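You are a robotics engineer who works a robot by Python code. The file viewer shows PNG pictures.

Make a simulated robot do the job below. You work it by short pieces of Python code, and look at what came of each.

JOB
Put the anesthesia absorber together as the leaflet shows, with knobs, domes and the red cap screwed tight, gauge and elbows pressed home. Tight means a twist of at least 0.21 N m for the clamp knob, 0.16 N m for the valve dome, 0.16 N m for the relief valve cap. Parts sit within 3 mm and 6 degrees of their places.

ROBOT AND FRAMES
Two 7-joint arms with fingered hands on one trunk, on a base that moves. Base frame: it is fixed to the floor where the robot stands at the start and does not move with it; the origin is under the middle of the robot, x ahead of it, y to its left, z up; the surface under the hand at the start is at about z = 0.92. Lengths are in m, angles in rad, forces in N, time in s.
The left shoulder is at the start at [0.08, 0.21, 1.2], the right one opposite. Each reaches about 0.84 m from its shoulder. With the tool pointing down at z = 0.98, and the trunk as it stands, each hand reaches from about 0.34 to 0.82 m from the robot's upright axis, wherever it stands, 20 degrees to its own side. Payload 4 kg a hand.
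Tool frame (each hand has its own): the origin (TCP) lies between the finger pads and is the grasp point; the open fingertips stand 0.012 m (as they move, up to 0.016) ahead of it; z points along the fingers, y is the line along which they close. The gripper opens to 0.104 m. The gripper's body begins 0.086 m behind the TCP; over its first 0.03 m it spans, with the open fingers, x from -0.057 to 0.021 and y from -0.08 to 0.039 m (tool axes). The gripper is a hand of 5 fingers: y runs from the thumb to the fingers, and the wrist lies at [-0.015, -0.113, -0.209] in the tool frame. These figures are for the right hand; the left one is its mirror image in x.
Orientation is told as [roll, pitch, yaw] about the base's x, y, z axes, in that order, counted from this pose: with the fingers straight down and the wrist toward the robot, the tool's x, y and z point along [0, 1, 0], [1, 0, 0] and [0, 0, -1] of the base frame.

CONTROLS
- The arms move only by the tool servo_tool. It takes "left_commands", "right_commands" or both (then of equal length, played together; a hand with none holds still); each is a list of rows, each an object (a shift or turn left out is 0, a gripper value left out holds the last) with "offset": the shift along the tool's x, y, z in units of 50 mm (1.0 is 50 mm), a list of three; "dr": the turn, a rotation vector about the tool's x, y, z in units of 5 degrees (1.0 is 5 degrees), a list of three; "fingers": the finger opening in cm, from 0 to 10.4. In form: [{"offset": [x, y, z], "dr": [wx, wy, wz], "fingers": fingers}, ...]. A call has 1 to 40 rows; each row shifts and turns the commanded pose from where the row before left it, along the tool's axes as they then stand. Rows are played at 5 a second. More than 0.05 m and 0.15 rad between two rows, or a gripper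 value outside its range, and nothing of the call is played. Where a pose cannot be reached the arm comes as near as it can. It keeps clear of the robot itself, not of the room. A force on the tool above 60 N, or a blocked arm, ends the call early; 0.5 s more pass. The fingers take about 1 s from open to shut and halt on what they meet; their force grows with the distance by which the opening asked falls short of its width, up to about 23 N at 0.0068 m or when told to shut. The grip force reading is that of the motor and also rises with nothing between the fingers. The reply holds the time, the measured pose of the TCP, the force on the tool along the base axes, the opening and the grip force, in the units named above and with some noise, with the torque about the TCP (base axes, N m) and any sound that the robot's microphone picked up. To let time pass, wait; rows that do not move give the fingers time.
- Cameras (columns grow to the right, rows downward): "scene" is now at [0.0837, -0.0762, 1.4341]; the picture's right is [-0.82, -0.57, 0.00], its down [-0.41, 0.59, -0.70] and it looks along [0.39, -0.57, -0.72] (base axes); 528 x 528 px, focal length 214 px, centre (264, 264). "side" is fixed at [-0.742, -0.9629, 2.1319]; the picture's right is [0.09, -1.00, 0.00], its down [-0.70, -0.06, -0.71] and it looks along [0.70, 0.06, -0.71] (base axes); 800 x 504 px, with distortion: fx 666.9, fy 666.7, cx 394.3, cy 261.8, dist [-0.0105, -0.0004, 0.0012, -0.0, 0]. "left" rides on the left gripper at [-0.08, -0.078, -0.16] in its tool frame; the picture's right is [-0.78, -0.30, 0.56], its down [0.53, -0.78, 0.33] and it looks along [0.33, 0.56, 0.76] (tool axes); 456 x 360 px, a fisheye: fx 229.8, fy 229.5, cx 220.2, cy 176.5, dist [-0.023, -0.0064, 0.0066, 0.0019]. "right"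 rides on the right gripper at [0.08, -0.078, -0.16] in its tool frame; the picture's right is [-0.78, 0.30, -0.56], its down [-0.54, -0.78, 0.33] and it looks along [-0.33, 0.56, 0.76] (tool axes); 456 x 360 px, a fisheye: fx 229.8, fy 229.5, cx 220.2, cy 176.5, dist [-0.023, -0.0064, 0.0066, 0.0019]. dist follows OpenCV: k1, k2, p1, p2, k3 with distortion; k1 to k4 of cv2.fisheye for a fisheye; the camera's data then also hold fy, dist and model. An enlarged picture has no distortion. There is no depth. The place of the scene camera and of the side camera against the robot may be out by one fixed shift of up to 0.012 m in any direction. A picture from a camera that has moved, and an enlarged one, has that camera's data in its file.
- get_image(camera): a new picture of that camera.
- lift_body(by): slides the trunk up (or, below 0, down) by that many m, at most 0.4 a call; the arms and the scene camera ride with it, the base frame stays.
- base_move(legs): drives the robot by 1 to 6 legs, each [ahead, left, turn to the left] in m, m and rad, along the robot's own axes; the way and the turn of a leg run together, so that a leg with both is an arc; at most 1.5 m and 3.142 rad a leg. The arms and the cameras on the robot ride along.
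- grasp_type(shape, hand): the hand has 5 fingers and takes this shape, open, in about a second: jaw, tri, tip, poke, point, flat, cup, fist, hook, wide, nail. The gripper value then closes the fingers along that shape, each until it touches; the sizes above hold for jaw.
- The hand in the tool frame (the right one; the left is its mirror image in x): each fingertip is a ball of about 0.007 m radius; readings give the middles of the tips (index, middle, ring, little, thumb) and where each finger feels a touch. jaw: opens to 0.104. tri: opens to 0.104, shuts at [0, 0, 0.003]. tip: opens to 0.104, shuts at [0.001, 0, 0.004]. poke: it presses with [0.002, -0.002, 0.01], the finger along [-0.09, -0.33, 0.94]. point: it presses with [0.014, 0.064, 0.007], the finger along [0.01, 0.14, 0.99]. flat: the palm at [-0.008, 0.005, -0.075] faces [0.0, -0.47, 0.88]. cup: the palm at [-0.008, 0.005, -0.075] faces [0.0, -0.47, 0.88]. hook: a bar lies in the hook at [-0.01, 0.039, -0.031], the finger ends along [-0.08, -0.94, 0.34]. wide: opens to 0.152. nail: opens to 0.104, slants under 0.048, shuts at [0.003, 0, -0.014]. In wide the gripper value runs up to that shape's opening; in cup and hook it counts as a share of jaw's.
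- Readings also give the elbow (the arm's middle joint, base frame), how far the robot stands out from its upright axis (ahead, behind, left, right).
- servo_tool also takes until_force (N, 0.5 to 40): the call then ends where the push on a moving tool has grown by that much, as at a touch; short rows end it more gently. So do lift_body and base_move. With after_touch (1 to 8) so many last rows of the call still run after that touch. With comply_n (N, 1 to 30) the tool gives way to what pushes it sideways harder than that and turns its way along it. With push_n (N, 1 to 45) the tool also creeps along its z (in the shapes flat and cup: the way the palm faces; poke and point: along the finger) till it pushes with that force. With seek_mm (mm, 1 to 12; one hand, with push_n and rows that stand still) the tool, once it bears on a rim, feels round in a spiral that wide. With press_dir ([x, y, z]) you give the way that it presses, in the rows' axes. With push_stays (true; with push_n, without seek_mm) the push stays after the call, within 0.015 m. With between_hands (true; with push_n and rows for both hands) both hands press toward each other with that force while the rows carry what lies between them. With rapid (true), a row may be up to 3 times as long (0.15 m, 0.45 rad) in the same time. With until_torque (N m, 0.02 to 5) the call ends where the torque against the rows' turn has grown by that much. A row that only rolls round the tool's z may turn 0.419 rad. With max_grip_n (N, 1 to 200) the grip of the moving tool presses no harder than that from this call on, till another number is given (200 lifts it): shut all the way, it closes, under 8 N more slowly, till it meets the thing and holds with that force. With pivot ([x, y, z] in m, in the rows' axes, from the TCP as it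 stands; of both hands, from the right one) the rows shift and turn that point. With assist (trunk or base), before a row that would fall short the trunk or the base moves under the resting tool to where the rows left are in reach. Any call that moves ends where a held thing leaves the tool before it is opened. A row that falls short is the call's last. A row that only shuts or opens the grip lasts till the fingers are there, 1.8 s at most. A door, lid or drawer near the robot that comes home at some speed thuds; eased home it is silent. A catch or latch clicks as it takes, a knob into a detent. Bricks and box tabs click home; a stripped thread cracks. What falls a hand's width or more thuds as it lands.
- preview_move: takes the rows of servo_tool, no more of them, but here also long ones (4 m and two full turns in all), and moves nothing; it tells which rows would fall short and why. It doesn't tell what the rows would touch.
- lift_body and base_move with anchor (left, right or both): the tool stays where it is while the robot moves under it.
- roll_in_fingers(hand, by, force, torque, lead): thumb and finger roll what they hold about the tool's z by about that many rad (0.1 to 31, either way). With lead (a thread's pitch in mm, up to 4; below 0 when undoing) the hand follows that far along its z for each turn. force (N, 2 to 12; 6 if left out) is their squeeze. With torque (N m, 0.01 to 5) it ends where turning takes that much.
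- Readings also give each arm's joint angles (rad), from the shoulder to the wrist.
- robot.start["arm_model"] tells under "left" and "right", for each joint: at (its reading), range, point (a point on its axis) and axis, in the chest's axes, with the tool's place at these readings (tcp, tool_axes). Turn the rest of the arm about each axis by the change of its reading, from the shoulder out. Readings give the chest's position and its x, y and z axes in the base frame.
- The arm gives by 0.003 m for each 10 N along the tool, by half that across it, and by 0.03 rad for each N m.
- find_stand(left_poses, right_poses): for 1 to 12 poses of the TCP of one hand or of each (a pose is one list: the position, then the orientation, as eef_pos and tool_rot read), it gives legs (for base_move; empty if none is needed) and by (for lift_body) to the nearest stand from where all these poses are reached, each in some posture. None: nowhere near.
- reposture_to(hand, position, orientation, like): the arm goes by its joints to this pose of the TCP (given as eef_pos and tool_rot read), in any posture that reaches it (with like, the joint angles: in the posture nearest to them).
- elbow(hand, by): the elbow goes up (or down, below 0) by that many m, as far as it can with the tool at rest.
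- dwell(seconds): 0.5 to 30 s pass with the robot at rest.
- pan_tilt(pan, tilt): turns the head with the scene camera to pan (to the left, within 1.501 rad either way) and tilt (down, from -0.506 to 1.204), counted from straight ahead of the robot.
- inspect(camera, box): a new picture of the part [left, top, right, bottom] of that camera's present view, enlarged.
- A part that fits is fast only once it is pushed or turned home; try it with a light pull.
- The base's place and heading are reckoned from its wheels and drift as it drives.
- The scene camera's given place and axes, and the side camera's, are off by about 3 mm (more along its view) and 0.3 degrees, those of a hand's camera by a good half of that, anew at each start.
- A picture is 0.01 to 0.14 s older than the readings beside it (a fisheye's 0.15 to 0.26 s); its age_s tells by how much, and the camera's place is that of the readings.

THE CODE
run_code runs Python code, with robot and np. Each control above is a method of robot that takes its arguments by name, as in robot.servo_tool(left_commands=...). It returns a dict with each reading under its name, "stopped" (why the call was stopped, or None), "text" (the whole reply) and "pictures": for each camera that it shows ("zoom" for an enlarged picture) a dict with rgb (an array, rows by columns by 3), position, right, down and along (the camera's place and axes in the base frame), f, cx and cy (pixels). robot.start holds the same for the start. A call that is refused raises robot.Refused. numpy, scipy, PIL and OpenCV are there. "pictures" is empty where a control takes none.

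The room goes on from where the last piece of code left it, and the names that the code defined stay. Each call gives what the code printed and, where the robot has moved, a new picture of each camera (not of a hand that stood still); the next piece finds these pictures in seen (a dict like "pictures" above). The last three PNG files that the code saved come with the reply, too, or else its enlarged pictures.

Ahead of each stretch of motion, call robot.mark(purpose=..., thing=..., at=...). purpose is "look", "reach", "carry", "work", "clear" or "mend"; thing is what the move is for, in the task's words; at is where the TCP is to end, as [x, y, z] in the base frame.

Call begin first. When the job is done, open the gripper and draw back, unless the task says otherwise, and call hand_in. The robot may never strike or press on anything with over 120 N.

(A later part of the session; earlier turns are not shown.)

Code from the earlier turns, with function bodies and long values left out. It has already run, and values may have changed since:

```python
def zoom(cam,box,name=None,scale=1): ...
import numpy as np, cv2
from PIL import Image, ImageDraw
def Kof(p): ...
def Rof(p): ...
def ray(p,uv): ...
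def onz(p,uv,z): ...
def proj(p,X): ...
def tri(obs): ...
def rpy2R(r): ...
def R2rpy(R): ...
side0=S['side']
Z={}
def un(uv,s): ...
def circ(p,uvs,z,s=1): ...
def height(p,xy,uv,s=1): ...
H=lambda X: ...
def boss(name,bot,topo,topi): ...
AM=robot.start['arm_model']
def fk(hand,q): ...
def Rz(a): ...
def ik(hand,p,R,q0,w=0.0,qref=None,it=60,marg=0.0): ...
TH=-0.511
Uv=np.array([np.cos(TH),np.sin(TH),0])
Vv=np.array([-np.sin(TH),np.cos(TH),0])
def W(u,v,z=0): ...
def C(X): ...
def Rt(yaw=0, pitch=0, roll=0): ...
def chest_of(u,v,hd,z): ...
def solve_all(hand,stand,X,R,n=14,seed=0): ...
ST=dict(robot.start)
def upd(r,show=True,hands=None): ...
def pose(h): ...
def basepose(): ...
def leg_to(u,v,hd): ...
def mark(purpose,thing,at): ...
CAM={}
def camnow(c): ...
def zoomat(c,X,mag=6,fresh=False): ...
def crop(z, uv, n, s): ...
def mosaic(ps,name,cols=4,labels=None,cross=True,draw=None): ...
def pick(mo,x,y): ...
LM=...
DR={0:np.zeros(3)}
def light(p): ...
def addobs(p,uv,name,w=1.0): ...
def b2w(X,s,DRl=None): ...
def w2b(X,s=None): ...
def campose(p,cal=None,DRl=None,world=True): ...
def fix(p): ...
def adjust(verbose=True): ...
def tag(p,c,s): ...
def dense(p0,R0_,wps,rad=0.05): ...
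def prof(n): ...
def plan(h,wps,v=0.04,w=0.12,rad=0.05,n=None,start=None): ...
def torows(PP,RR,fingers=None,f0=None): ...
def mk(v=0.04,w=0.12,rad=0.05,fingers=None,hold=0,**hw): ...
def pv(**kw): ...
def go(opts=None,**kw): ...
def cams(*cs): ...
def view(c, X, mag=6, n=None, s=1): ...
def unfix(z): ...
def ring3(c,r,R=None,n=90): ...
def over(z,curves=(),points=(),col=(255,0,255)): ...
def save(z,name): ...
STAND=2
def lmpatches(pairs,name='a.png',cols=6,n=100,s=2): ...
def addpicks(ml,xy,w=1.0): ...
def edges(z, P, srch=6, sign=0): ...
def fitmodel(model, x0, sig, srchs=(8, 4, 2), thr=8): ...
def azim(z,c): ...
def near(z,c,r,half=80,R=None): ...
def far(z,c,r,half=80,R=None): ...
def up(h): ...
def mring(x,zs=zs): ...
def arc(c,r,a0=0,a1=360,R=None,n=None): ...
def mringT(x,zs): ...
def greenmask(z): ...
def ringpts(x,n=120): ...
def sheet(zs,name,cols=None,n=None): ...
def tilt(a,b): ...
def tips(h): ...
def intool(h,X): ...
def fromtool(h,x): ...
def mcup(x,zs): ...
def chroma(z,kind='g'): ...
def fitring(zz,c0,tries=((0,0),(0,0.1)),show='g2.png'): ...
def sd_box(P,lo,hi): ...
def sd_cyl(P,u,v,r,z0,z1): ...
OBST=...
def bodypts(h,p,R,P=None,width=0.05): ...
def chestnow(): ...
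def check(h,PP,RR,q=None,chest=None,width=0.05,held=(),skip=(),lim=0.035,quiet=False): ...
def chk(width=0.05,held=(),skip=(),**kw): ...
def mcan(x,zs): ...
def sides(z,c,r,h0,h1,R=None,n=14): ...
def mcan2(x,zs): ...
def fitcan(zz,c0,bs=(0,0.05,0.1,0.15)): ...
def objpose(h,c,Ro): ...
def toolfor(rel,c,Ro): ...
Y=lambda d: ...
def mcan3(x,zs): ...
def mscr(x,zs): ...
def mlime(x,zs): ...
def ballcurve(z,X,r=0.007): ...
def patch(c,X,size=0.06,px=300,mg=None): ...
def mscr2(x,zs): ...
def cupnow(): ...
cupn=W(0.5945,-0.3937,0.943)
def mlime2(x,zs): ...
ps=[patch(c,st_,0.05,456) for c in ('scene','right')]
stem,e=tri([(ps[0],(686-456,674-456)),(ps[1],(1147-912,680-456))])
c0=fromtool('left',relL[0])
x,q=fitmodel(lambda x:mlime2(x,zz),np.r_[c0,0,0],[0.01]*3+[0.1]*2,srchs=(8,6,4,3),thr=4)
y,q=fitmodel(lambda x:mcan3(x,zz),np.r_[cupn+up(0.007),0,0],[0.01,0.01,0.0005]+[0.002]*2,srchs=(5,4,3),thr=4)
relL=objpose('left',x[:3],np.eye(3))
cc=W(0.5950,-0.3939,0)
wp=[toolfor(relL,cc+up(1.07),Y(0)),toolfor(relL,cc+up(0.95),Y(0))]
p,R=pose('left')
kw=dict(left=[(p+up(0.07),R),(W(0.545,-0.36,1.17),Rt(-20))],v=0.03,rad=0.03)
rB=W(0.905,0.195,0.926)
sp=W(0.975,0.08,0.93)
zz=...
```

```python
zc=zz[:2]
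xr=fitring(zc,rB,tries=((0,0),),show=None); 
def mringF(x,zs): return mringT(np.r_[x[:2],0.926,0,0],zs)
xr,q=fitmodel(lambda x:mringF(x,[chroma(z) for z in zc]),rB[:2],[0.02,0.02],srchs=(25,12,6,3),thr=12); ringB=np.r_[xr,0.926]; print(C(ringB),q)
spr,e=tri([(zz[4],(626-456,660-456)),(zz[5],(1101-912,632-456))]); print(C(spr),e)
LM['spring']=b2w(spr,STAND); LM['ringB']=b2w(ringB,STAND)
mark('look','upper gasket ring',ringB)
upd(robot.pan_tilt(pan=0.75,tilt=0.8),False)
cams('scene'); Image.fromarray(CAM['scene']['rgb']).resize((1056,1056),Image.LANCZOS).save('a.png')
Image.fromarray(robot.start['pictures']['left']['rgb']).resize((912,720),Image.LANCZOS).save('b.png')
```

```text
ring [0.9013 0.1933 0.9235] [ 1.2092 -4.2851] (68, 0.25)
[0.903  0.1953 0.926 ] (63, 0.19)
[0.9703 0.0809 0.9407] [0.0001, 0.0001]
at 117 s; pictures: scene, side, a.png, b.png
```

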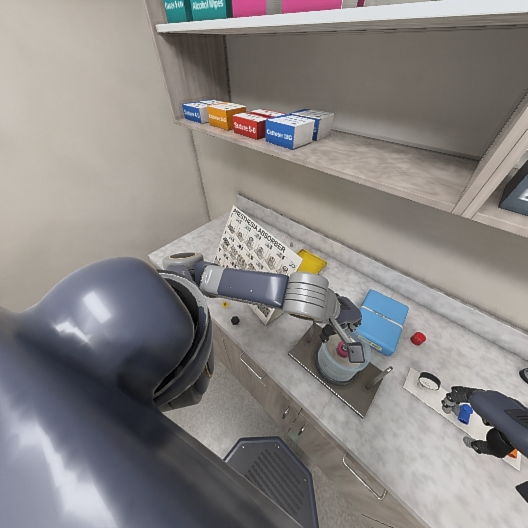

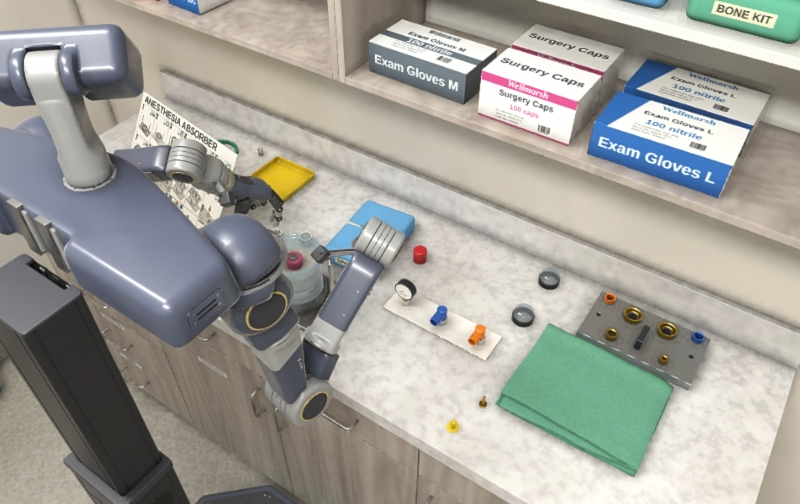

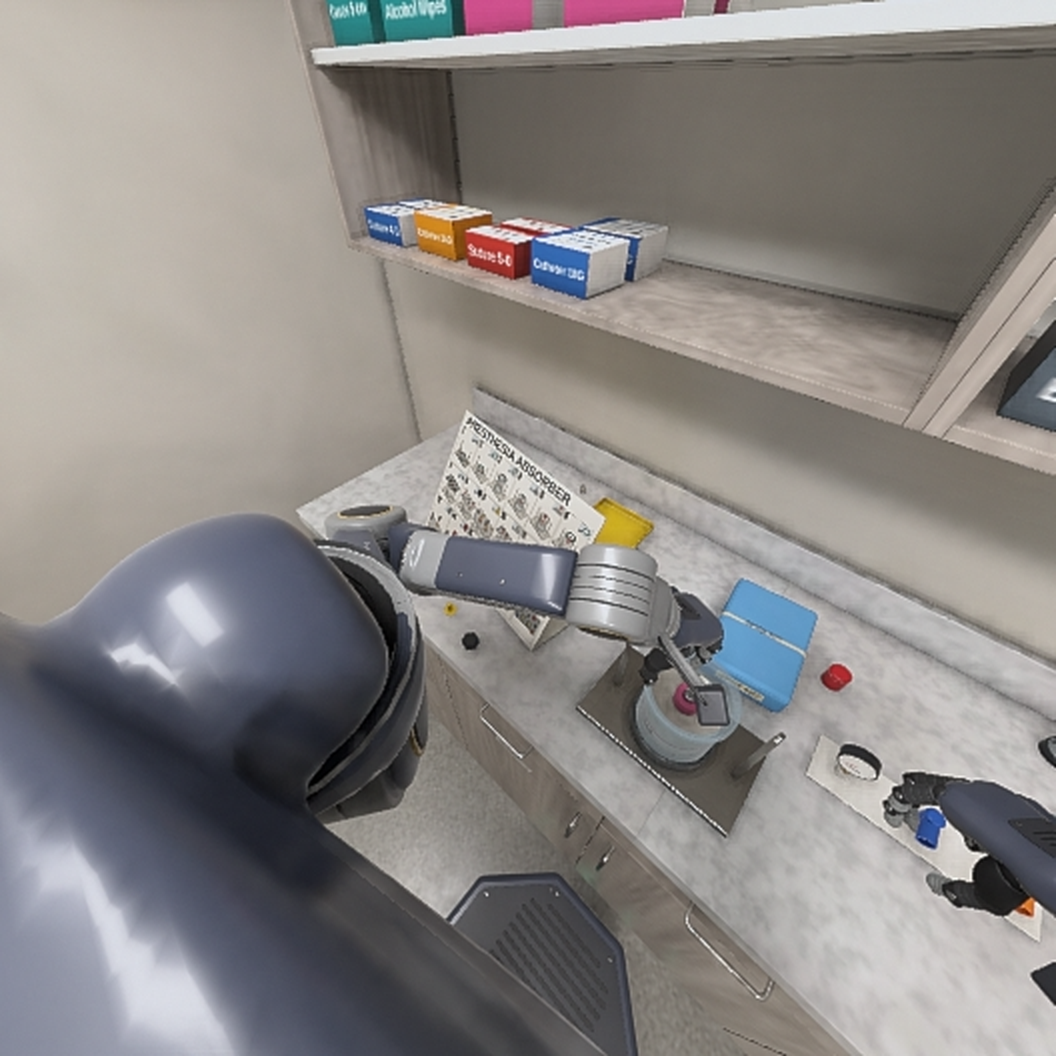

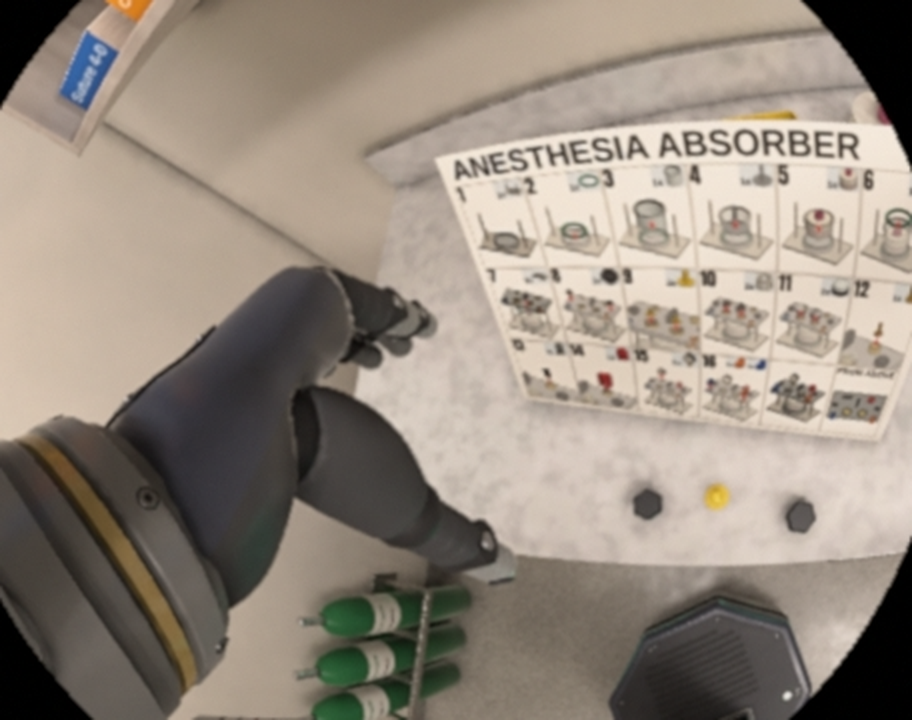

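```python
L0=robot.start['pictures']['left']
for uv in [(470,598),(462,638),(458,675),(432,575),(425,700)]: print('floor',C(onz(L0,un(uv,2),0.0)))
def onu(p,uv,u):
    d=C(ray(p,uv));o=C(p['position']);return o+d*(u-o[0])/d[0]
sc=fix(tag(CAM['scene'],'scene',STAND))
print('corner',onu(sc,un((405,360),2),1.07),onu(L0,un((200,180),2),1.07),onu(side0,(90,60),1.07))
print('shelf end',onu(sc,un((350,246),2),0.745),'counter corner',C(onz(sc,un((297,510),2),0.919)),C(onz(sc,un((475,417),2),0.919)))
print('shelf bottom',onu(sc,un((905,425),2),0.745), C(tri([(sc,un((908,424),2)),(fix(tag(side0,'side',0)),un((585,138),1.75))])[0]))
TLc=tri([(sc,un((467,411),2)),(fix(tag(Z['leaf'],'side',0)),un((484,44),1.5))]); print('leaf TL',C(TLc[0]),TLc[1])
print('leaf BL',C(onz(fix(tag(Z['leaf'],'side',0)),un((400,424),1.5),0.921)),'BR',C(onz(sc,un((531,646),2),0.921)))
print('leaf TR',C(tri([(sc,un((606,517),2)),(fix(tag(Z['leaf'],'side',0)),un((837,284),1.5))])[0]))
```

```text
floor [0.1518 0.8455 0.    ]
floor [-0.0052  0.8549  0.    ]
floor [-0.1557  0.8488  0.    ]
floor [0.2064 1.0147 0.    ]
floor [-0.3097  0.9709  0.    ]
corner [1.07   0.9997 0.9615] [1.07   0.9798 1.1739] [1.07   1.0223 0.9124]
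shelf end [0.745  0.5696 1.44  ] counter corner [0.4217 0.5742 0.919 ] [1.0253 0.5701 0.919 ]
shelf bottom [ 0.745  -0.4159  1.4419] [ 0.7528 -0.418   1.4394]
leaf TL [0.7698 0.2801 1.1684] [0.0008, 0.0008]
leaf BL [0.6102 0.2863 0.921 ] BR [ 0.5456 -0.1196  0.921 ]
leaf TR [ 0.6939 -0.1476  1.1779]
at 117 s; pictures: none, as the robot has not moved
```

```python
_a=np.array([0.546,-0.13,0.92]);_b=np.array([0.615,0.29,0.92]);_c=np.array([0.69,-0.153,1.182])
_e1=(_b-_a)/np.linalg.norm(_b-_a);_e2=_c-_a-_e1*np.dot(_c-_a,_e1);_l2=np.linalg.norm(_e2);_e2/=_l2
_LR=np.array([_e1,_e2,np.cross(_e1,_e2)]).T
print(_a+_e1*0.44+_e2*_l2)
OBST['leaflet']=lambda P:sd_box((P-_a)@_LR,[-0.003,0,-0.005],[0.44,_l2+0.003,0.005])
_s0=np.array([0.705,-0.15,0.92]);_s2=np.array([0.635,-0.14,1.08])-_s0;_s2-=_e1*np.dot(_s2,_e1);_sl=np.linalg.norm(_s2);_s2/=_sl;_SR=np.array([_e1,_s2,np.cross(_e1,_s2)]).T
OBST['strut']=lambda P:sd_box((P-_s0)@_SR,[0,0,-0.004],[0.43,_sl,0.004])
OBST['shelf']=lambda P:sd_box(P,[0.745,-1.6,1.435],[1.1,0.575,2.2])
OBST['wall']=lambda P:sd_box(P,[1.04,-2,0],[1.5,0.575,1.02])
def clearance(h,p,R,P,skip=('counter',),width=0.025):
    X,r,nm=bodypts(h,p,R,P,width); Xc=X@np.array([Uv,Vv,[0,0,1]]).T; o={}
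    for k,f in OBST.items():
        if k in skip: continue
        d=f(Xc)-r; j=d.argmin(); o[k]=(round(float(d[j]),3),nm[j])
    return sorted(o.items(),key=lambda a:a[1][0])
def survey(h,X,R,stand,n=10):
    c,Rc=chest_of(*stand); out=[]
    for q,el in solve_all(h,stand,X,R,n):
        P=fk(h,q)[2]@Rc.T+c; out.append((clearance(h,X,R,P)[:2],q.round(2),el.round(2)))
    return sorted(out,key=lambda a:-a[0][0][1][0])
for yaw in (-60,-75):
  g=W(0.903,0.1953,0.913)-0.056*(Rt(yaw)[:,1])
  for st in [(0.125,0.33,-45,1.30),(0.125,0.42,-45,1.30),(0.125,0.42,-45,1.38),(0.125,0.45,-30,1.28)]:
    o=survey('left',g,Rt(yaw),st,6); print(yaw,st,len(o)); 
    for a in o[:1]+o[-1:]: print('    ',a)
```

```text
[0.7612 0.2805 1.182 ]
-60 (0.125, 0.33, -45, 1.3) 6
     ([('leaflet', (0.019, 'camera')), ('strut', (0.023, 'camera'))], array([ 0.56,  0.84,  0.18,  0.8 ,  0.4 , -1.26, -1.02]), array([0.53, 0.38, 1.09]))
     ([('leaflet', (0.006, 'fore')), ('strut', (0.017, 'fore'))], array([ 0.37,  0.91,  0.7 ,  0.8 ,  0.05, -1.3 , -1.19]), array([0.53, 0.32, 1.1 ]))
-60 (0.125, 0.42, -45, 1.3) 6
     ([('leaflet', (0.019, 'camera')), ('strut', (0.023, 'camera'))], array([ 0.42,  0.93,  0.14,  0.64,  0.37, -1.11, -0.88]), array([0.54, 0.43, 1.1 ]))
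     ([('leaflet', (0.019, 'camera')), ('strut', (0.023, 'camera'))], array([ 0.31,  0.96,  0.51,  0.64,  0.12, -1.14, -0.99]), array([0.53, 0.4 , 1.11]))
-60 (0.125, 0.42, -45, 1.38) 6
     ([('leaflet', (0.019, 'camera')), ('strut', (0.023, 'camera'))], array([ 0.44,  0.97,  0.16,  0.29,  0.43, -0.85, -1.05]), array([0.55, 0.43, 1.19]))
     ([('leaflet', (0.019, 'camera')), ('strut', (0.023, 'camera'))], array([ 0.39,  0.99,  0.52,  0.29,  0.15, -0.86, -1.11]), array([0.55, 0.41, 1.2 ]))
-60 (0.125, 0.45, -30, 1.28) 0
-75 (0.125, 0.33, -45, 1.3) 6
     ([('leaflet', (0.044, 'camera')), ('strut', (0.05, 'camera'))], array([ 0.64,  1.03,  0.12,  0.45,  0.53, -1.29, -1.34]), array([0.57, 0.39, 1.13]))
     ([('leaflet', (0.027, 'fore')), ('strut', (0.042, 'fore'))], array([ 0.53,  1.07,  0.64,  0.45,  0.08, -1.32, -1.44]), array([0.57, 0.35, 1.14]))
-75 (0.125, 0.42, -45, 1.3) 6
     ([('leaflet', (0.044, 'camera')), ('strut', (0.05, 'camera'))], array([ 0.5 ,  1.16,  0.1 ,  0.22,  0.53, -1.1 , -1.26]), array([0.59, 0.44, 1.16]))
     ([('leaflet', (0.044, 'camera')), ('strut', (0.05, 'camera'))], array([ 0.46,  1.17,  0.47,  0.22,  0.19, -1.12, -1.3 ]), array([0.58, 0.42, 1.17]))
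-75 (0.125, 0.42, -45, 1.38) 0
-75 (0.125, 0.45, -30, 1.28) 0
at 117 s; pictures: none, as the robot has not moved
```

```python
gB=W(0.903,0.1953,0.913)-0.056*(Rt(-75)[:,1])
mark('reach','upper gasket ring',gB)
lg=leg_to(0.122,0.375,-45); print(lg)
upd(robot.base_move(legs=[lg])); print(basepose())
STAND=3; DR[3]=DR[2].copy()
if not ST['stopped']:
    upd(robot.lift_body(by=-0.135)); print(basepose())
    upd(robot.grasp_type(shape='nail',hand='left'),False)
```

```text
[-0.35480375585479224, 0.7836375936161212, -0.7813981633974484]
t=122.4 stopped=None
 left uvz=[0.4825 0.18   1.1706] rpy=[ -0.2  -0.2 -64.9] w=0.0492 gf=0.1 F=[-1.4, 0.5, 0.4] T=[-0.02, -0.01, -0.03] q=[ 0.96  1.04 -1.63  2.24  0.62 -1.42  0.85] el=[0.584 0.541 1.29 ]
 right uvz=[ 0.2978 -0.0195  1.1513] rpy=[0.  0.  0.2] w=0.0356 gf=0.0 F=[-0.7, -0.3, -0.5] T=[-0.02, -0.02, 0.02] q=[ 0.26  0.24 -0.09  2.08  0.56 -1.86 -0.67] el=[0.061 0.133 1.142]
 | cut short: leg 1
(array([0.1303, 0.3826]), np.float64(-45.0344826972827), 1.4392)
t=124.6 stopped=None
 left uvz=[0.4817 0.1789 1.0356] rpy=[ -0.2  -0.2 -64.9] w=0.0492 gf=0.1 F=[0.1, 0.4, 0.5] T=[0.01, -0.05, 0.0] q=[ 0.96  1.04 -1.63  2.24  0.62 -1.42  0.85] el=[0.586 0.542 1.155]
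 right uvz=[ 0.2972 -0.0203  1.016 ] rpy=[ 0.  -0.1  0.2] w=0.0356 gf=0.1 F=[0.2, -0.4, -0.2] T=[-0.02, -0.03, -0.01] q=[ 0.26  0.24 -0.08  2.08  0.56 -1.86 -0.67] el=[0.061 0.135 1.01 ]
(array([0.1303, 0.3827]), np.float64(-45.0344826972827), 1.3044)
at 126 s; pictures: scene, right, left, side
```

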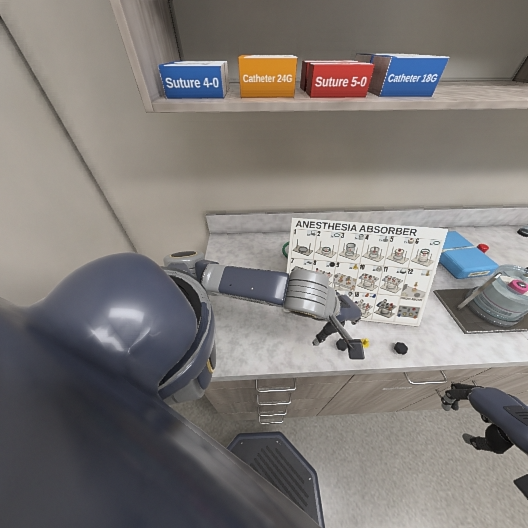

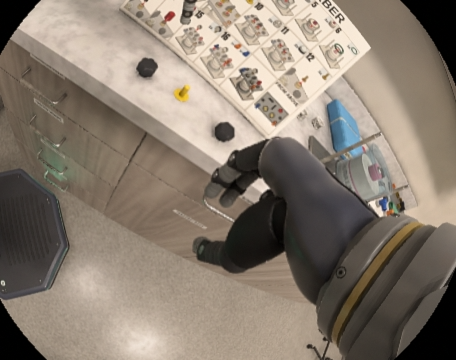

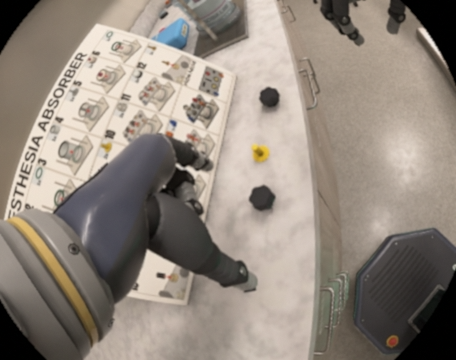

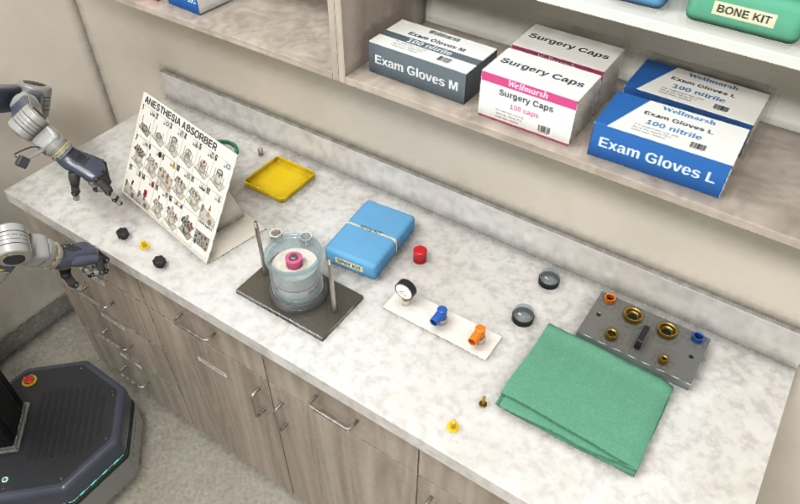

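```python
cams()
LM['lTL']=W(0.765,0.278,1.175);LM['lBL']=W(0.612,0.286,0.922);LM['lBR']=W(0.546,-0.125,0.922);LM['lTR']=W(0.692,-0.15,1.178)
prs=[('scene','yA'),('left','yA'),('right','yA'),('side','yA'),('scene','FL'),('left','FL'),('scene','lTL'),('side','lTL'),('scene','lTR'),('side','lTR'),('left','lTR'),('right','lTR'),('scene','rodL'),('right','rodL'),('left','rodL')]
ps=[patch(c,w2b(LM[k]),0.06,260) for c,k in prs]
ps=[crop(p,(130,130),260,1) for p in ps]
ml=(mosaic(ps,'g2.png',5,[c+' '+k for c,k in prs]),[k for c,k in prs])
save(view('side',W(0.41,0.31,0.2),4),'g3.png')
```

```text
at 140 s; pictures: g2.png, g3.png
```

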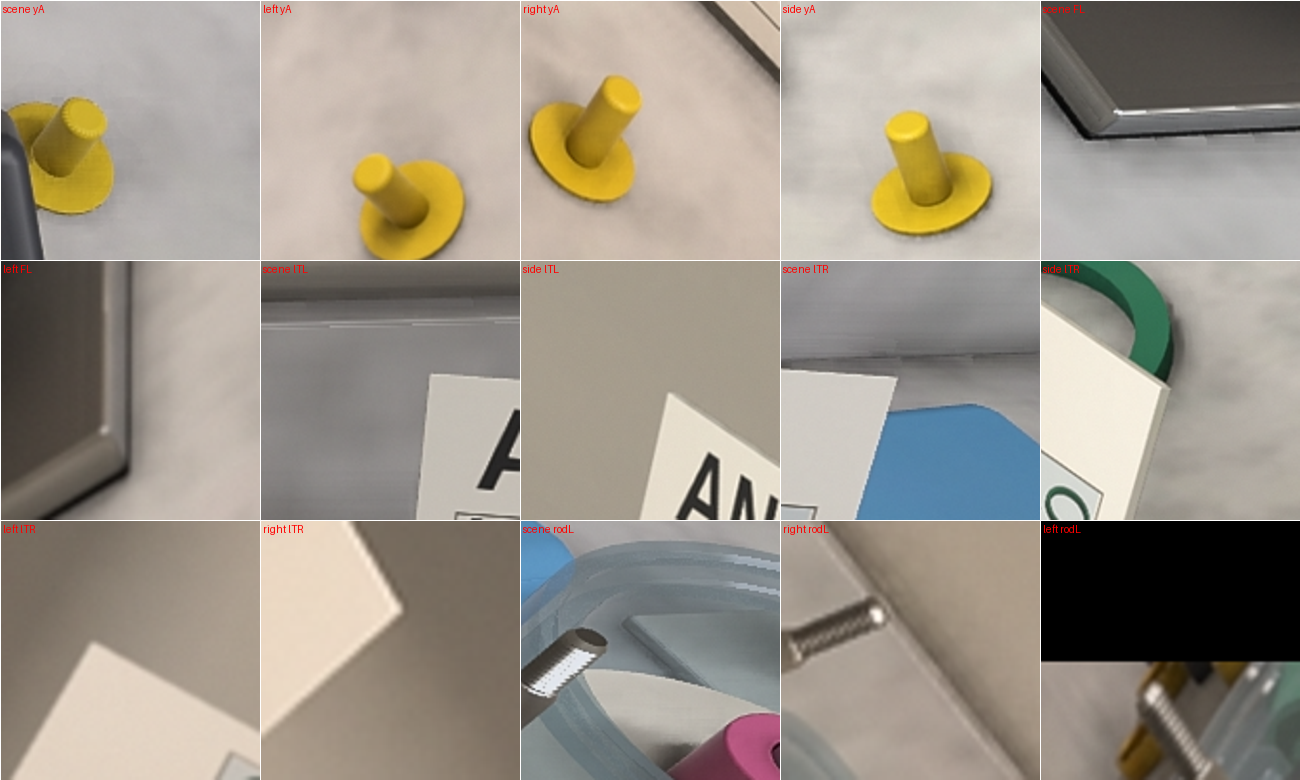

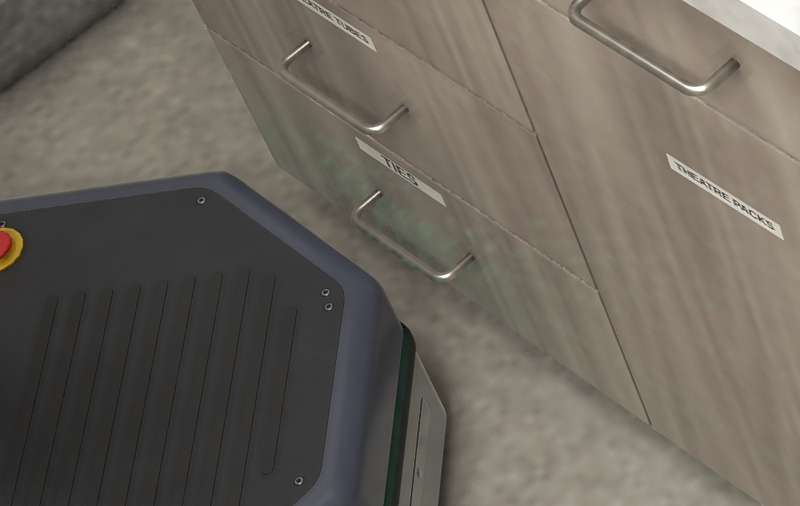

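```python
addpicks(ml,[(85,115),(372,172),(620,93),(908,124),(1116,113),(106,431),(430,374),(668,394),(895,378),(1163,387),(93,642),(403,608),(590,638),(884,609)])
adjust()
for k in ('lTL','lTR','yA','ringB','spring'): print(k,C(LM[k]),C(w2b(LM[k])))
```

```text
cost 38.409304153287195 n 69
shift [-0.5  6.5 -7. ]
scene [-2.8 -0.4  1.2 -0.6 -1.3 -1.9]
side [ 2.1  0.8  1.9  1.5 -1.   1.1]
left [ 2.7  1.1  0.4 -4.5 -0.9 -2.6]
right [ 1.   1.  -2.8 -0.4  0.7  0.6]
{0: [0.0, 0.0, 0.0], 1: [0.6, 2.3, -4.7], 2: [-0.4, 3.1, -5.1], 3: [-9.6, -3.4, -9.8]}
[('right', 1, 'red', np.float64(1.2)), ('scene', 0, 'red', np.float64(1.9)), ('scene', 2, 'FL', np.float64(1.0)), ('left', 2, 'rodL', np.float64(1.0)), ('left', 2, 'red', np.float64(1.1)), ('right', 2, 'BR', np.float64(1.2)), ('right', 2, 'red', np.float64(1.1))]
lTL [0.7575 0.2594 1.1833] [0.7577 0.2687 1.1833]
lTR [ 0.6873 -0.1539  1.1831] [ 0.6916 -0.1453  1.1831]
yA [0.4968 0.0566 0.9414] [0.499  0.0633 0.9414]
ringB [0.9049 0.1961 0.926 ] [0.9057 0.2068 0.926 ]
spring [0.9715 0.0812 0.9407] [0.9735 0.0926 0.9407]
at 140 s; pictures: none, as the robot has not moved
```

```python
OBST['leaflet']=lambda P:sd_box((P-_a)@_LR,[-0.003,0,-0.005],[0.423,_l2+0.003,0.005])
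OBST['strut']=lambda P:sd_box((P-_s0)@_SR,[0,0,-0.004],[0.42,_sl,0.004])
ringB=w2b(LM['ringB']); RB=Rt(-72)
gB=ringB-0.056*RB[:,1]+0.003*RB[:,0]; gB[2]=0.955; print(C(gB))
kw=dict(left=[(W(0.56,0.34,1.02),Rt(-55)),(W(0.68,0.405,1.0),Rt(-50)),(W(0.84,0.375,0.985),Rt(-60)),(gB+up(0.015),RB),(gB,RB)],v=0.03,fingers=2.3,rad=0.06)
chk(width=0.03,**kw)
cmd,pl=mk(**kw); q,_,_=check('left',*pl['left'],quiet=True)
check('left',*plan('left',[(gB-up(0.045),RB)],start=(gB,RB)),q=q,width=0.02,skip=['counter'],lim=0.06)
pv(**kw);
```

```text
[0.8913 0.2609 0.955 ]
left rows 23 ikerr 0.0000 q_end [ 0.91  1.31 -1.55  0.6   1.94 -0.94 -0.99] elbow [0.621 0.531 1.225] q6min -1.43 {('leaflet', 'camera'): (0.033, 22), ('counter', 'finger'): (0.024, 23), ('counter', 'thumb'): (0.024, 23)}
left rows 2 ikerr 0.0000 q_end [ 0.85  1.23 -1.52  0.47  1.96 -0.91 -1.1 ] elbow [0.616 0.513 1.203] q6min -0.94 {('leaflet', 'camera'): (0.036, 0), ('strut', 'camera'): (0.052, 2)}
23 rows: every row is in reach
left fingertips at the last pose, as now bent (base frame): [[0.894, -0.266, 0.953], [0.915, -0.206, 1.002], [0.932, -0.207, 1.01], [0.942, -0.208, 1.017], [0.917, -0.151, 0.953]]
at 142 s; pictures: scene, side
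```

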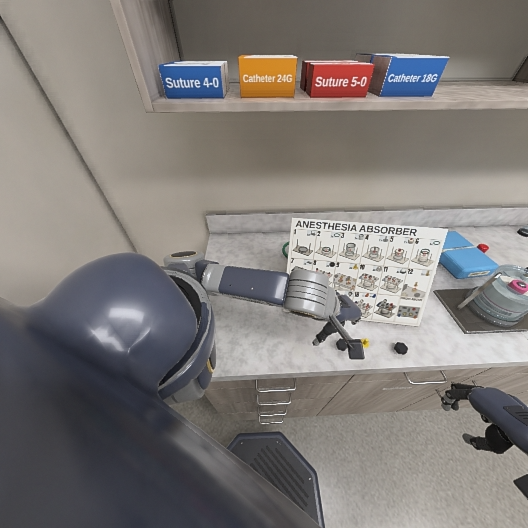

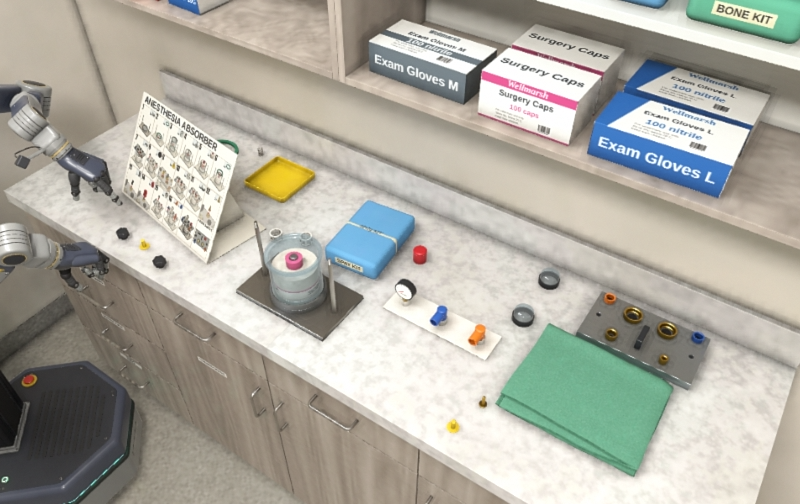

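```python
k1=w2b(W(0.492,0.126,0.935)); k2=w2b(W(0.474,-0.038,0.935))
KZ={'k1':[patch(c,k1,0.07,380) for c in('left','right','side')],'k2':[patch(c,k2,0.07,380) for c in('left','right','side','scene')]}
sheet(KZ['k1']+[KZ['k2'][3]]+KZ['k2'][:3],'g3.png',4,380)
mark('reach','upper gasket ring',gB)
r=go(**kw)
cams(); zz=[view('left',ringB,2.3),view('side',ringB,6,456)]
xr,q=fitmodel(lambda x:mringF(x,[chroma(zz[0])]),ringB[:2],[0.02,0.02],srchs=(12,6,3),thr=12); print(C(xr),q)
T=tips('left'); print(C(T[0]),C(T[4]))
sheet([over(z,[P for _,P in mringF(xr,[z])]) for z in zz]+[view('scene',gB+up(0.1),3,456)],'g2.png')
```

```text
t=153.6 stopped=None
 left uvz=[0.8916 0.2618 0.9539] rpy=[  0.1  -0.1 -72. ] w=0.0218 gf=0.1 F=[-0.1, -0.8, -0.5] T=[0.01, 0.01, 0.01] q=[ 0.91  1.3  -1.56  0.61  1.96 -0.93 -1.  ] el=[0.618 0.531 1.225]
 | left joints allow a turn about the tool's z of: [0.349, -0.524]
   left err uvz mm [ 0.3  0.8 -1.1] deg [-0.09 -0.09 -0.02]
[0.9061 0.2047] (105, 0.48)
[0.8956 0.2443 0.9667] [0.884  0.2791 0.9696]
at 154 s; pictures: scene, left, side, g3.png, g2.png
```

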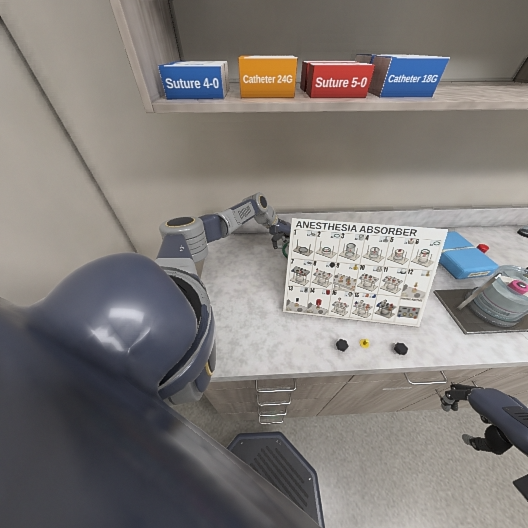

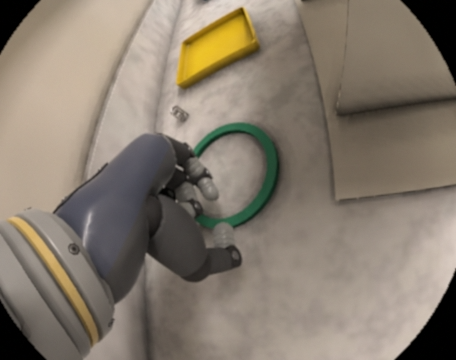

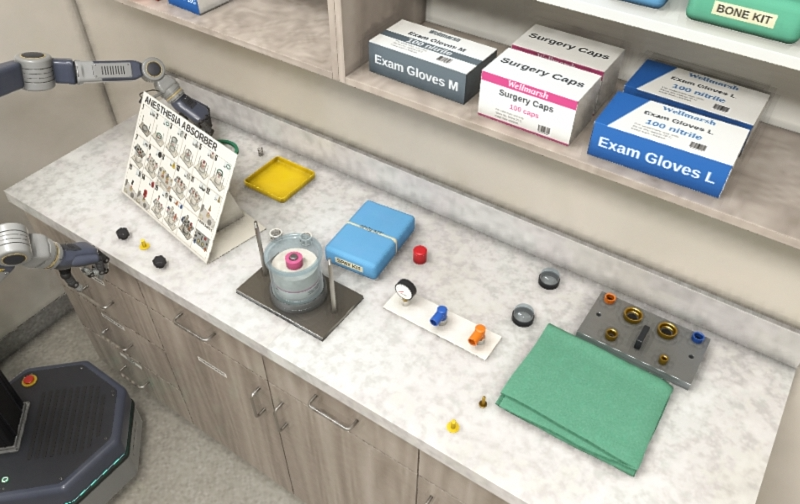

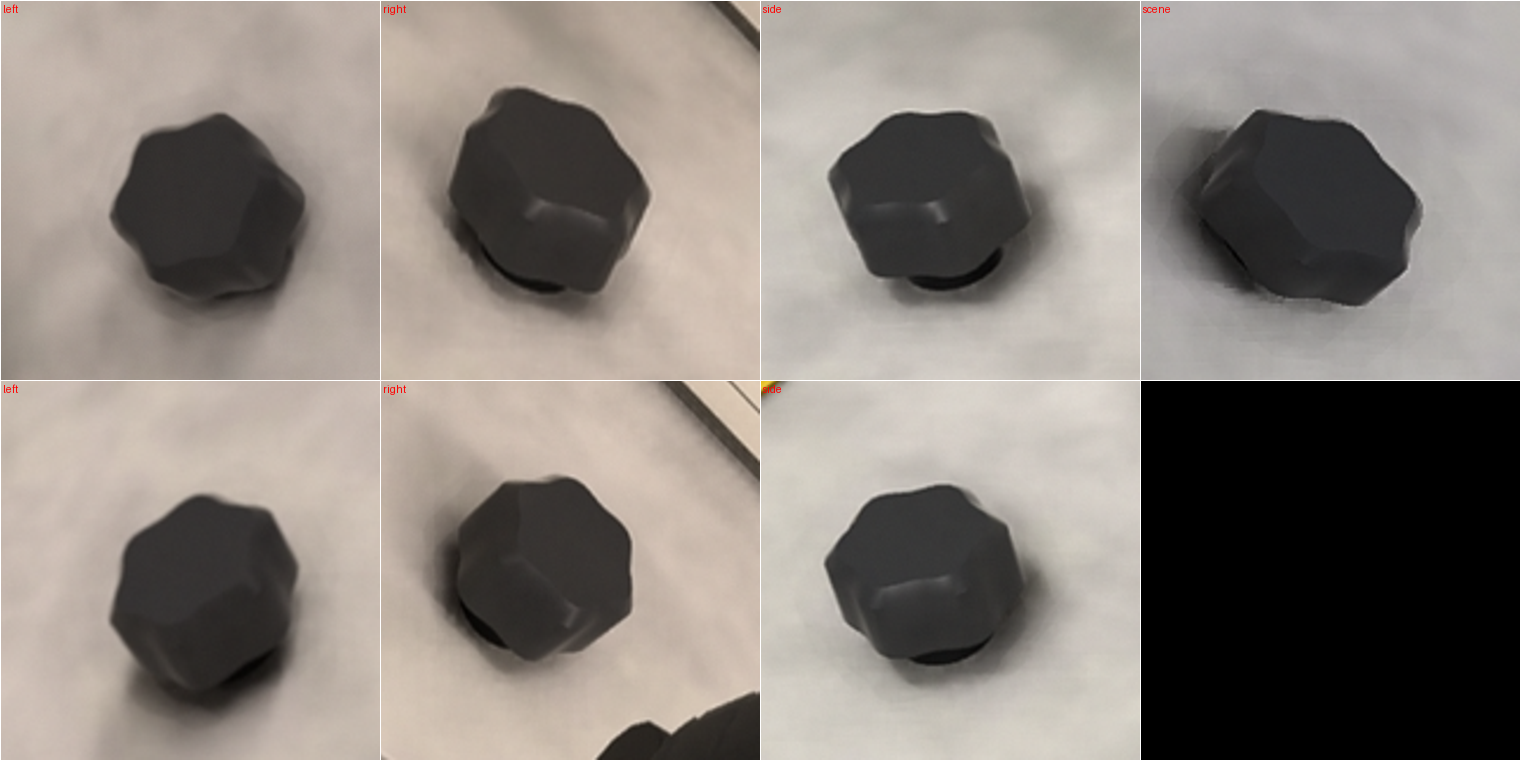

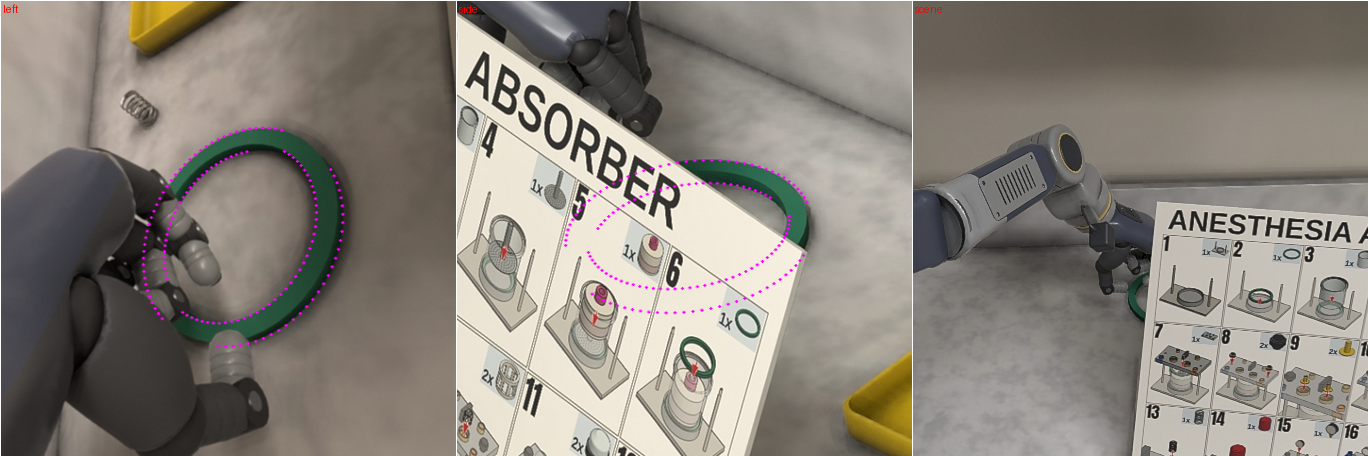

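```python
from scipy.optimize import minimize
import time
SP=LM['spring'].copy(); SP[2]=0.936
def support(hd,ang): # reach of the base's octagon toward direction ang (deg, counter frame)
    return max(0.285*np.cos(np.radians(hd+22.5+45*k-ang)) for k in range(8))
def allclear(h,p,R,P,width=0.03):
    X,r,nm=bodypts(h,p,R,P,width); Xc=X@np.array([Uv,Vv,[0,0,1]]).T
    far_=np.array([n not in('finger','thumb') for n in nm])
    return np.concatenate([OBST[k](Xc)-r for k in('leaflet','strut','shelf','wall','wall2')]+[(OBST['counter'](Xc)-r)[far_]+0.02])
def optim(h,x0,maxtilt=35,ymax=0.1):
    rg=np.array(AM[h]['range'])
    def un_(x):
        c,Rc=chest_of(x[7],x[8],x[9]*57.3,x[10]); p,R,P,A=fk(h,x[:7]); return Rc@p+c,Rc@R,P@Rc.T+c
    def ineq(x):
        p,R,P=un_(x); hd=x[9]*57.3
        lim=0.40 if x[8]<0.49 else 0.40
        return np.r_[allclear(h,p,R,P)-x[11],lim-x[7]-support(hd,0),0.80-x[8]-support(hd,90),-R[2,2]-np.cos(np.radians(maxtilt)),ymax-R[2,1],ymax+R[2,1]]
    b=[(a+0.1,b_-0.1) for a,b_ in rg]+[(0,0.2),(-0.6,0.6),(-1.8,1.8),(1.05,1.46),(-0.1,0.06)]; b[3]=(0.4,2.4)
    s=minimize(lambda x:-x[11]*10,x0,constraints=[{'type':'eq','fun':lambda x:un_(x)[0]-SP},{'type':'ineq','fun':ineq}],bounds=b,method='SLSQP',options={'maxiter':80})
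    p,R,P=un_(s.x)
    print(h,s.success,'clear %.3f'%s.x[11],'stand',s.x[7:9].round(3),round(s.x[9]*57.3),s.x[10].round(2),'q',s.x[:7].round(2),'rpy',np.degrees(R2rpy(R)-[0,0,TH]).round(0),'wrist',C(P[5]).round(2),'elbow',C(P[3]).round(2),clearance(h,p,R,P)[:2])
    return s.x
t0=time.time()
x1=optim('left',np.r_[ST['left_joint angles'],0.125,0.4,-0.9,1.3,0])
x2=optim('left',np.r_[ST['left_joint angles'],0.125,0.4,-0.9,1.3,0],maxtilt=45,ymax=0.25)
x3=optim('left',np.r_[1.2,1.2,-2.2,0.6,2.2,-0.2,0,0.125,0.1,-1.2,1.45,0],maxtilt=35,ymax=0.3)
x4=optim('right',np.r_[1.2,1.2,-2.2,0.6,2.2,-0.2,0,0.125,-0.1,1.2,1.45,0],maxtilt=35,ymax=0.3)
print(time.time()-t0)
```

```text
left True clear 0.018 stand [0.137 0.303] -45 1.07 q [ 0.72  1.58 -1.38  0.49  1.99 -0.92 -1.54] rpy [ 35.  -6. -99.] wrist [0.89 0.23 1.1 ] elbow [0.64 0.4  1.07] [('leaflet', (0.018, 'fore')), ('strut', (0.018, 'fore'))]
left True clear 0.048 stand [0.137 0.335] -45 1.1 q [ 0.72  1.56 -1.75  0.47  2.76 -0.75 -2.04] rpy [  43.  -14. -107.] wrist [0.89 0.26 1.07] elbow [0.64 0.43 1.1 ] [('strut', (0.048, 'fore')), ('leaflet', (0.049, 'fore'))]
left True clear 0.014 stand [0.137 0.145] -90 1.38 q [ 1.71  1.34 -2.47  0.49  1.69 -0.51  0.64] rpy [12.  4.  1.] wrist [0.87 0.05 1.15] elbow [0.64 0.12 1.33] [('wall', (0.014, 'knuckle')), ('leaflet', (0.014, 'fore'))]
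right True clear 0.015 stand [ 0.137 -0.128] 90 1.34 q [ 1.61  1.44 -2.47  0.61  1.97 -0.38  0.72] rpy [8. 1. 0.] wrist [0.86 0.04 1.14] elbow [ 0.64 -0.07  1.32] [('wall', (0.015, 'knuckle')), ('leaflet', (0.015, 'fore'))]
9.114402770996094
at 154 s; pictures: none, as the robot has not moved
```

```python
p,R=pose('left'); t=p+W(-0.0008,-0.0028,0); t[2]=0.905
mark('reach','upper gasket ring',t)
r=go(opts={'until_force':3},left=[(np.r_[t[:2],0.93],RB),(t,RB)],v=0.006)
print([C(t) for t in tips('left')[[0,4]]])
if r['stopped'] and pose('left')[0][2]<0.9155:
    r=upd(robot.servo_tool(left_commands=[{'fingers':0},{},{}],max_grip_n=8,push_n=3),hands=['left']); print(r['left_fingertips'])
    p,R=pose('left')
    mark('carry','upper gasket ring',p+up(0.035))
    r=go(left=[(p+up(0.035),R)],v=0.008); print(r['left_fingertips'])
    cams(); c0=fromtool('left',[-0.003,0.055,-0.009]); zz=[view('left',c0,2.3),view('side',c0,6,456),view('scene',c0,6,456)]
    x=fitring(zz,c0,tries=((0,0.0),)); print(intool('left',x[:3]))
```

```text
t=156.4 stopped=stopped in row 11 (left hand): the force on the tool changed by as much as was asked; the commanded pose now lies on the row's line, as far along as the tool got
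 left uvz=[0.8913 0.2574 0.914 ] rpy=[  0.1   0.2 -72.1] w=0.0218 gf=0.1 F=[-0.1, -0.4, 1.9] T=[0.01, -0.01, 0.0] q=[ 0.84  1.24 -1.56  0.48  2.   -0.9  -1.1 ] el=[0.615 0.51  1.207]
 | left_touch: [[-0.0067, 0.0142, -0.0067], -, -, -, -]
 | left joints allow a turn about the tool's z of: [0.175, -0.349]
   left err uvz mm [ 0.5 -1.6  9. ] deg [ 0.25 -0.04 -0.08]
[array([0.8935, 0.2394, 0.9279]), array([0.8838, 0.2746, 0.9298])]
t=158.5 stopped=None
 left uvz=[0.8922 0.2563 0.9139] rpy=[  0.1   0.2 -72.1] w=0.0056 gf=8.0 F=[0.0, -1.4, 2.5] T=[-0.07, 0.02, 0.0] q=[ 0.83  1.24 -1.56  0.46  2.   -0.9  -1.11] el=[0.616 0.509 1.207]
 | left_mean force: [-0.49, -0.72, 2.31]
 | left_touch: [[-0.0022, 0.0056, -0.0093], -, -, -, [-0.0033, -0.007, -0.0155]]
 | right_mean force: [-0.14, -0.17, 0.11]
 | left joints allow a turn about the tool's z of: [0.175, -0.349]
[[-0.0037, 0.0079, -0.0137], [0.0091, -0.0044, -0.0559], [0.0241, -0.0058, -0.063], [0.0366, -0.0088, -0.0694], [-0.0037, -0.0123, -0.0143]]
t=160.4 stopped=None
 left uvz=[0.892  0.2575 0.9468] rpy=[  0.1   0.3 -72.1] w=0.0048 gf=7.8 F=[-0.2, -0.2, -0.4] T=[0.02, 0.05, 0.0] q=[ 0.88  1.29 -1.56  0.57  1.96 -0.92 -1.01] el=[0.618 0.524 1.225]
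 | left_touch: [[-0.0026, 0.0022, -0.0121], -, -, -, [-0.0013, -0.0061, -0.0111]]
 | left joints allow a turn about the tool's z of: [0.175, -0.524]
   left err uvz mm [-0.2  1.2 -2.1] deg [ 0.13 -0.02 -0.  ]
[[-0.0036, 0.0079, -0.0128], [0.0095, -0.0027, -0.0591], [0.0251, -0.0036, -0.0661], [0.0373, -0.0055, -0.0714], [-0.0026, -0.0121, -0.0157]]
ring [0.9069 0.2077 0.9525] [6.2177 2.8808] (165, 0.37)
[-0.0012  0.052  -0.006 ]
at 160 s; pictures: scene, left, side, g2.png
```

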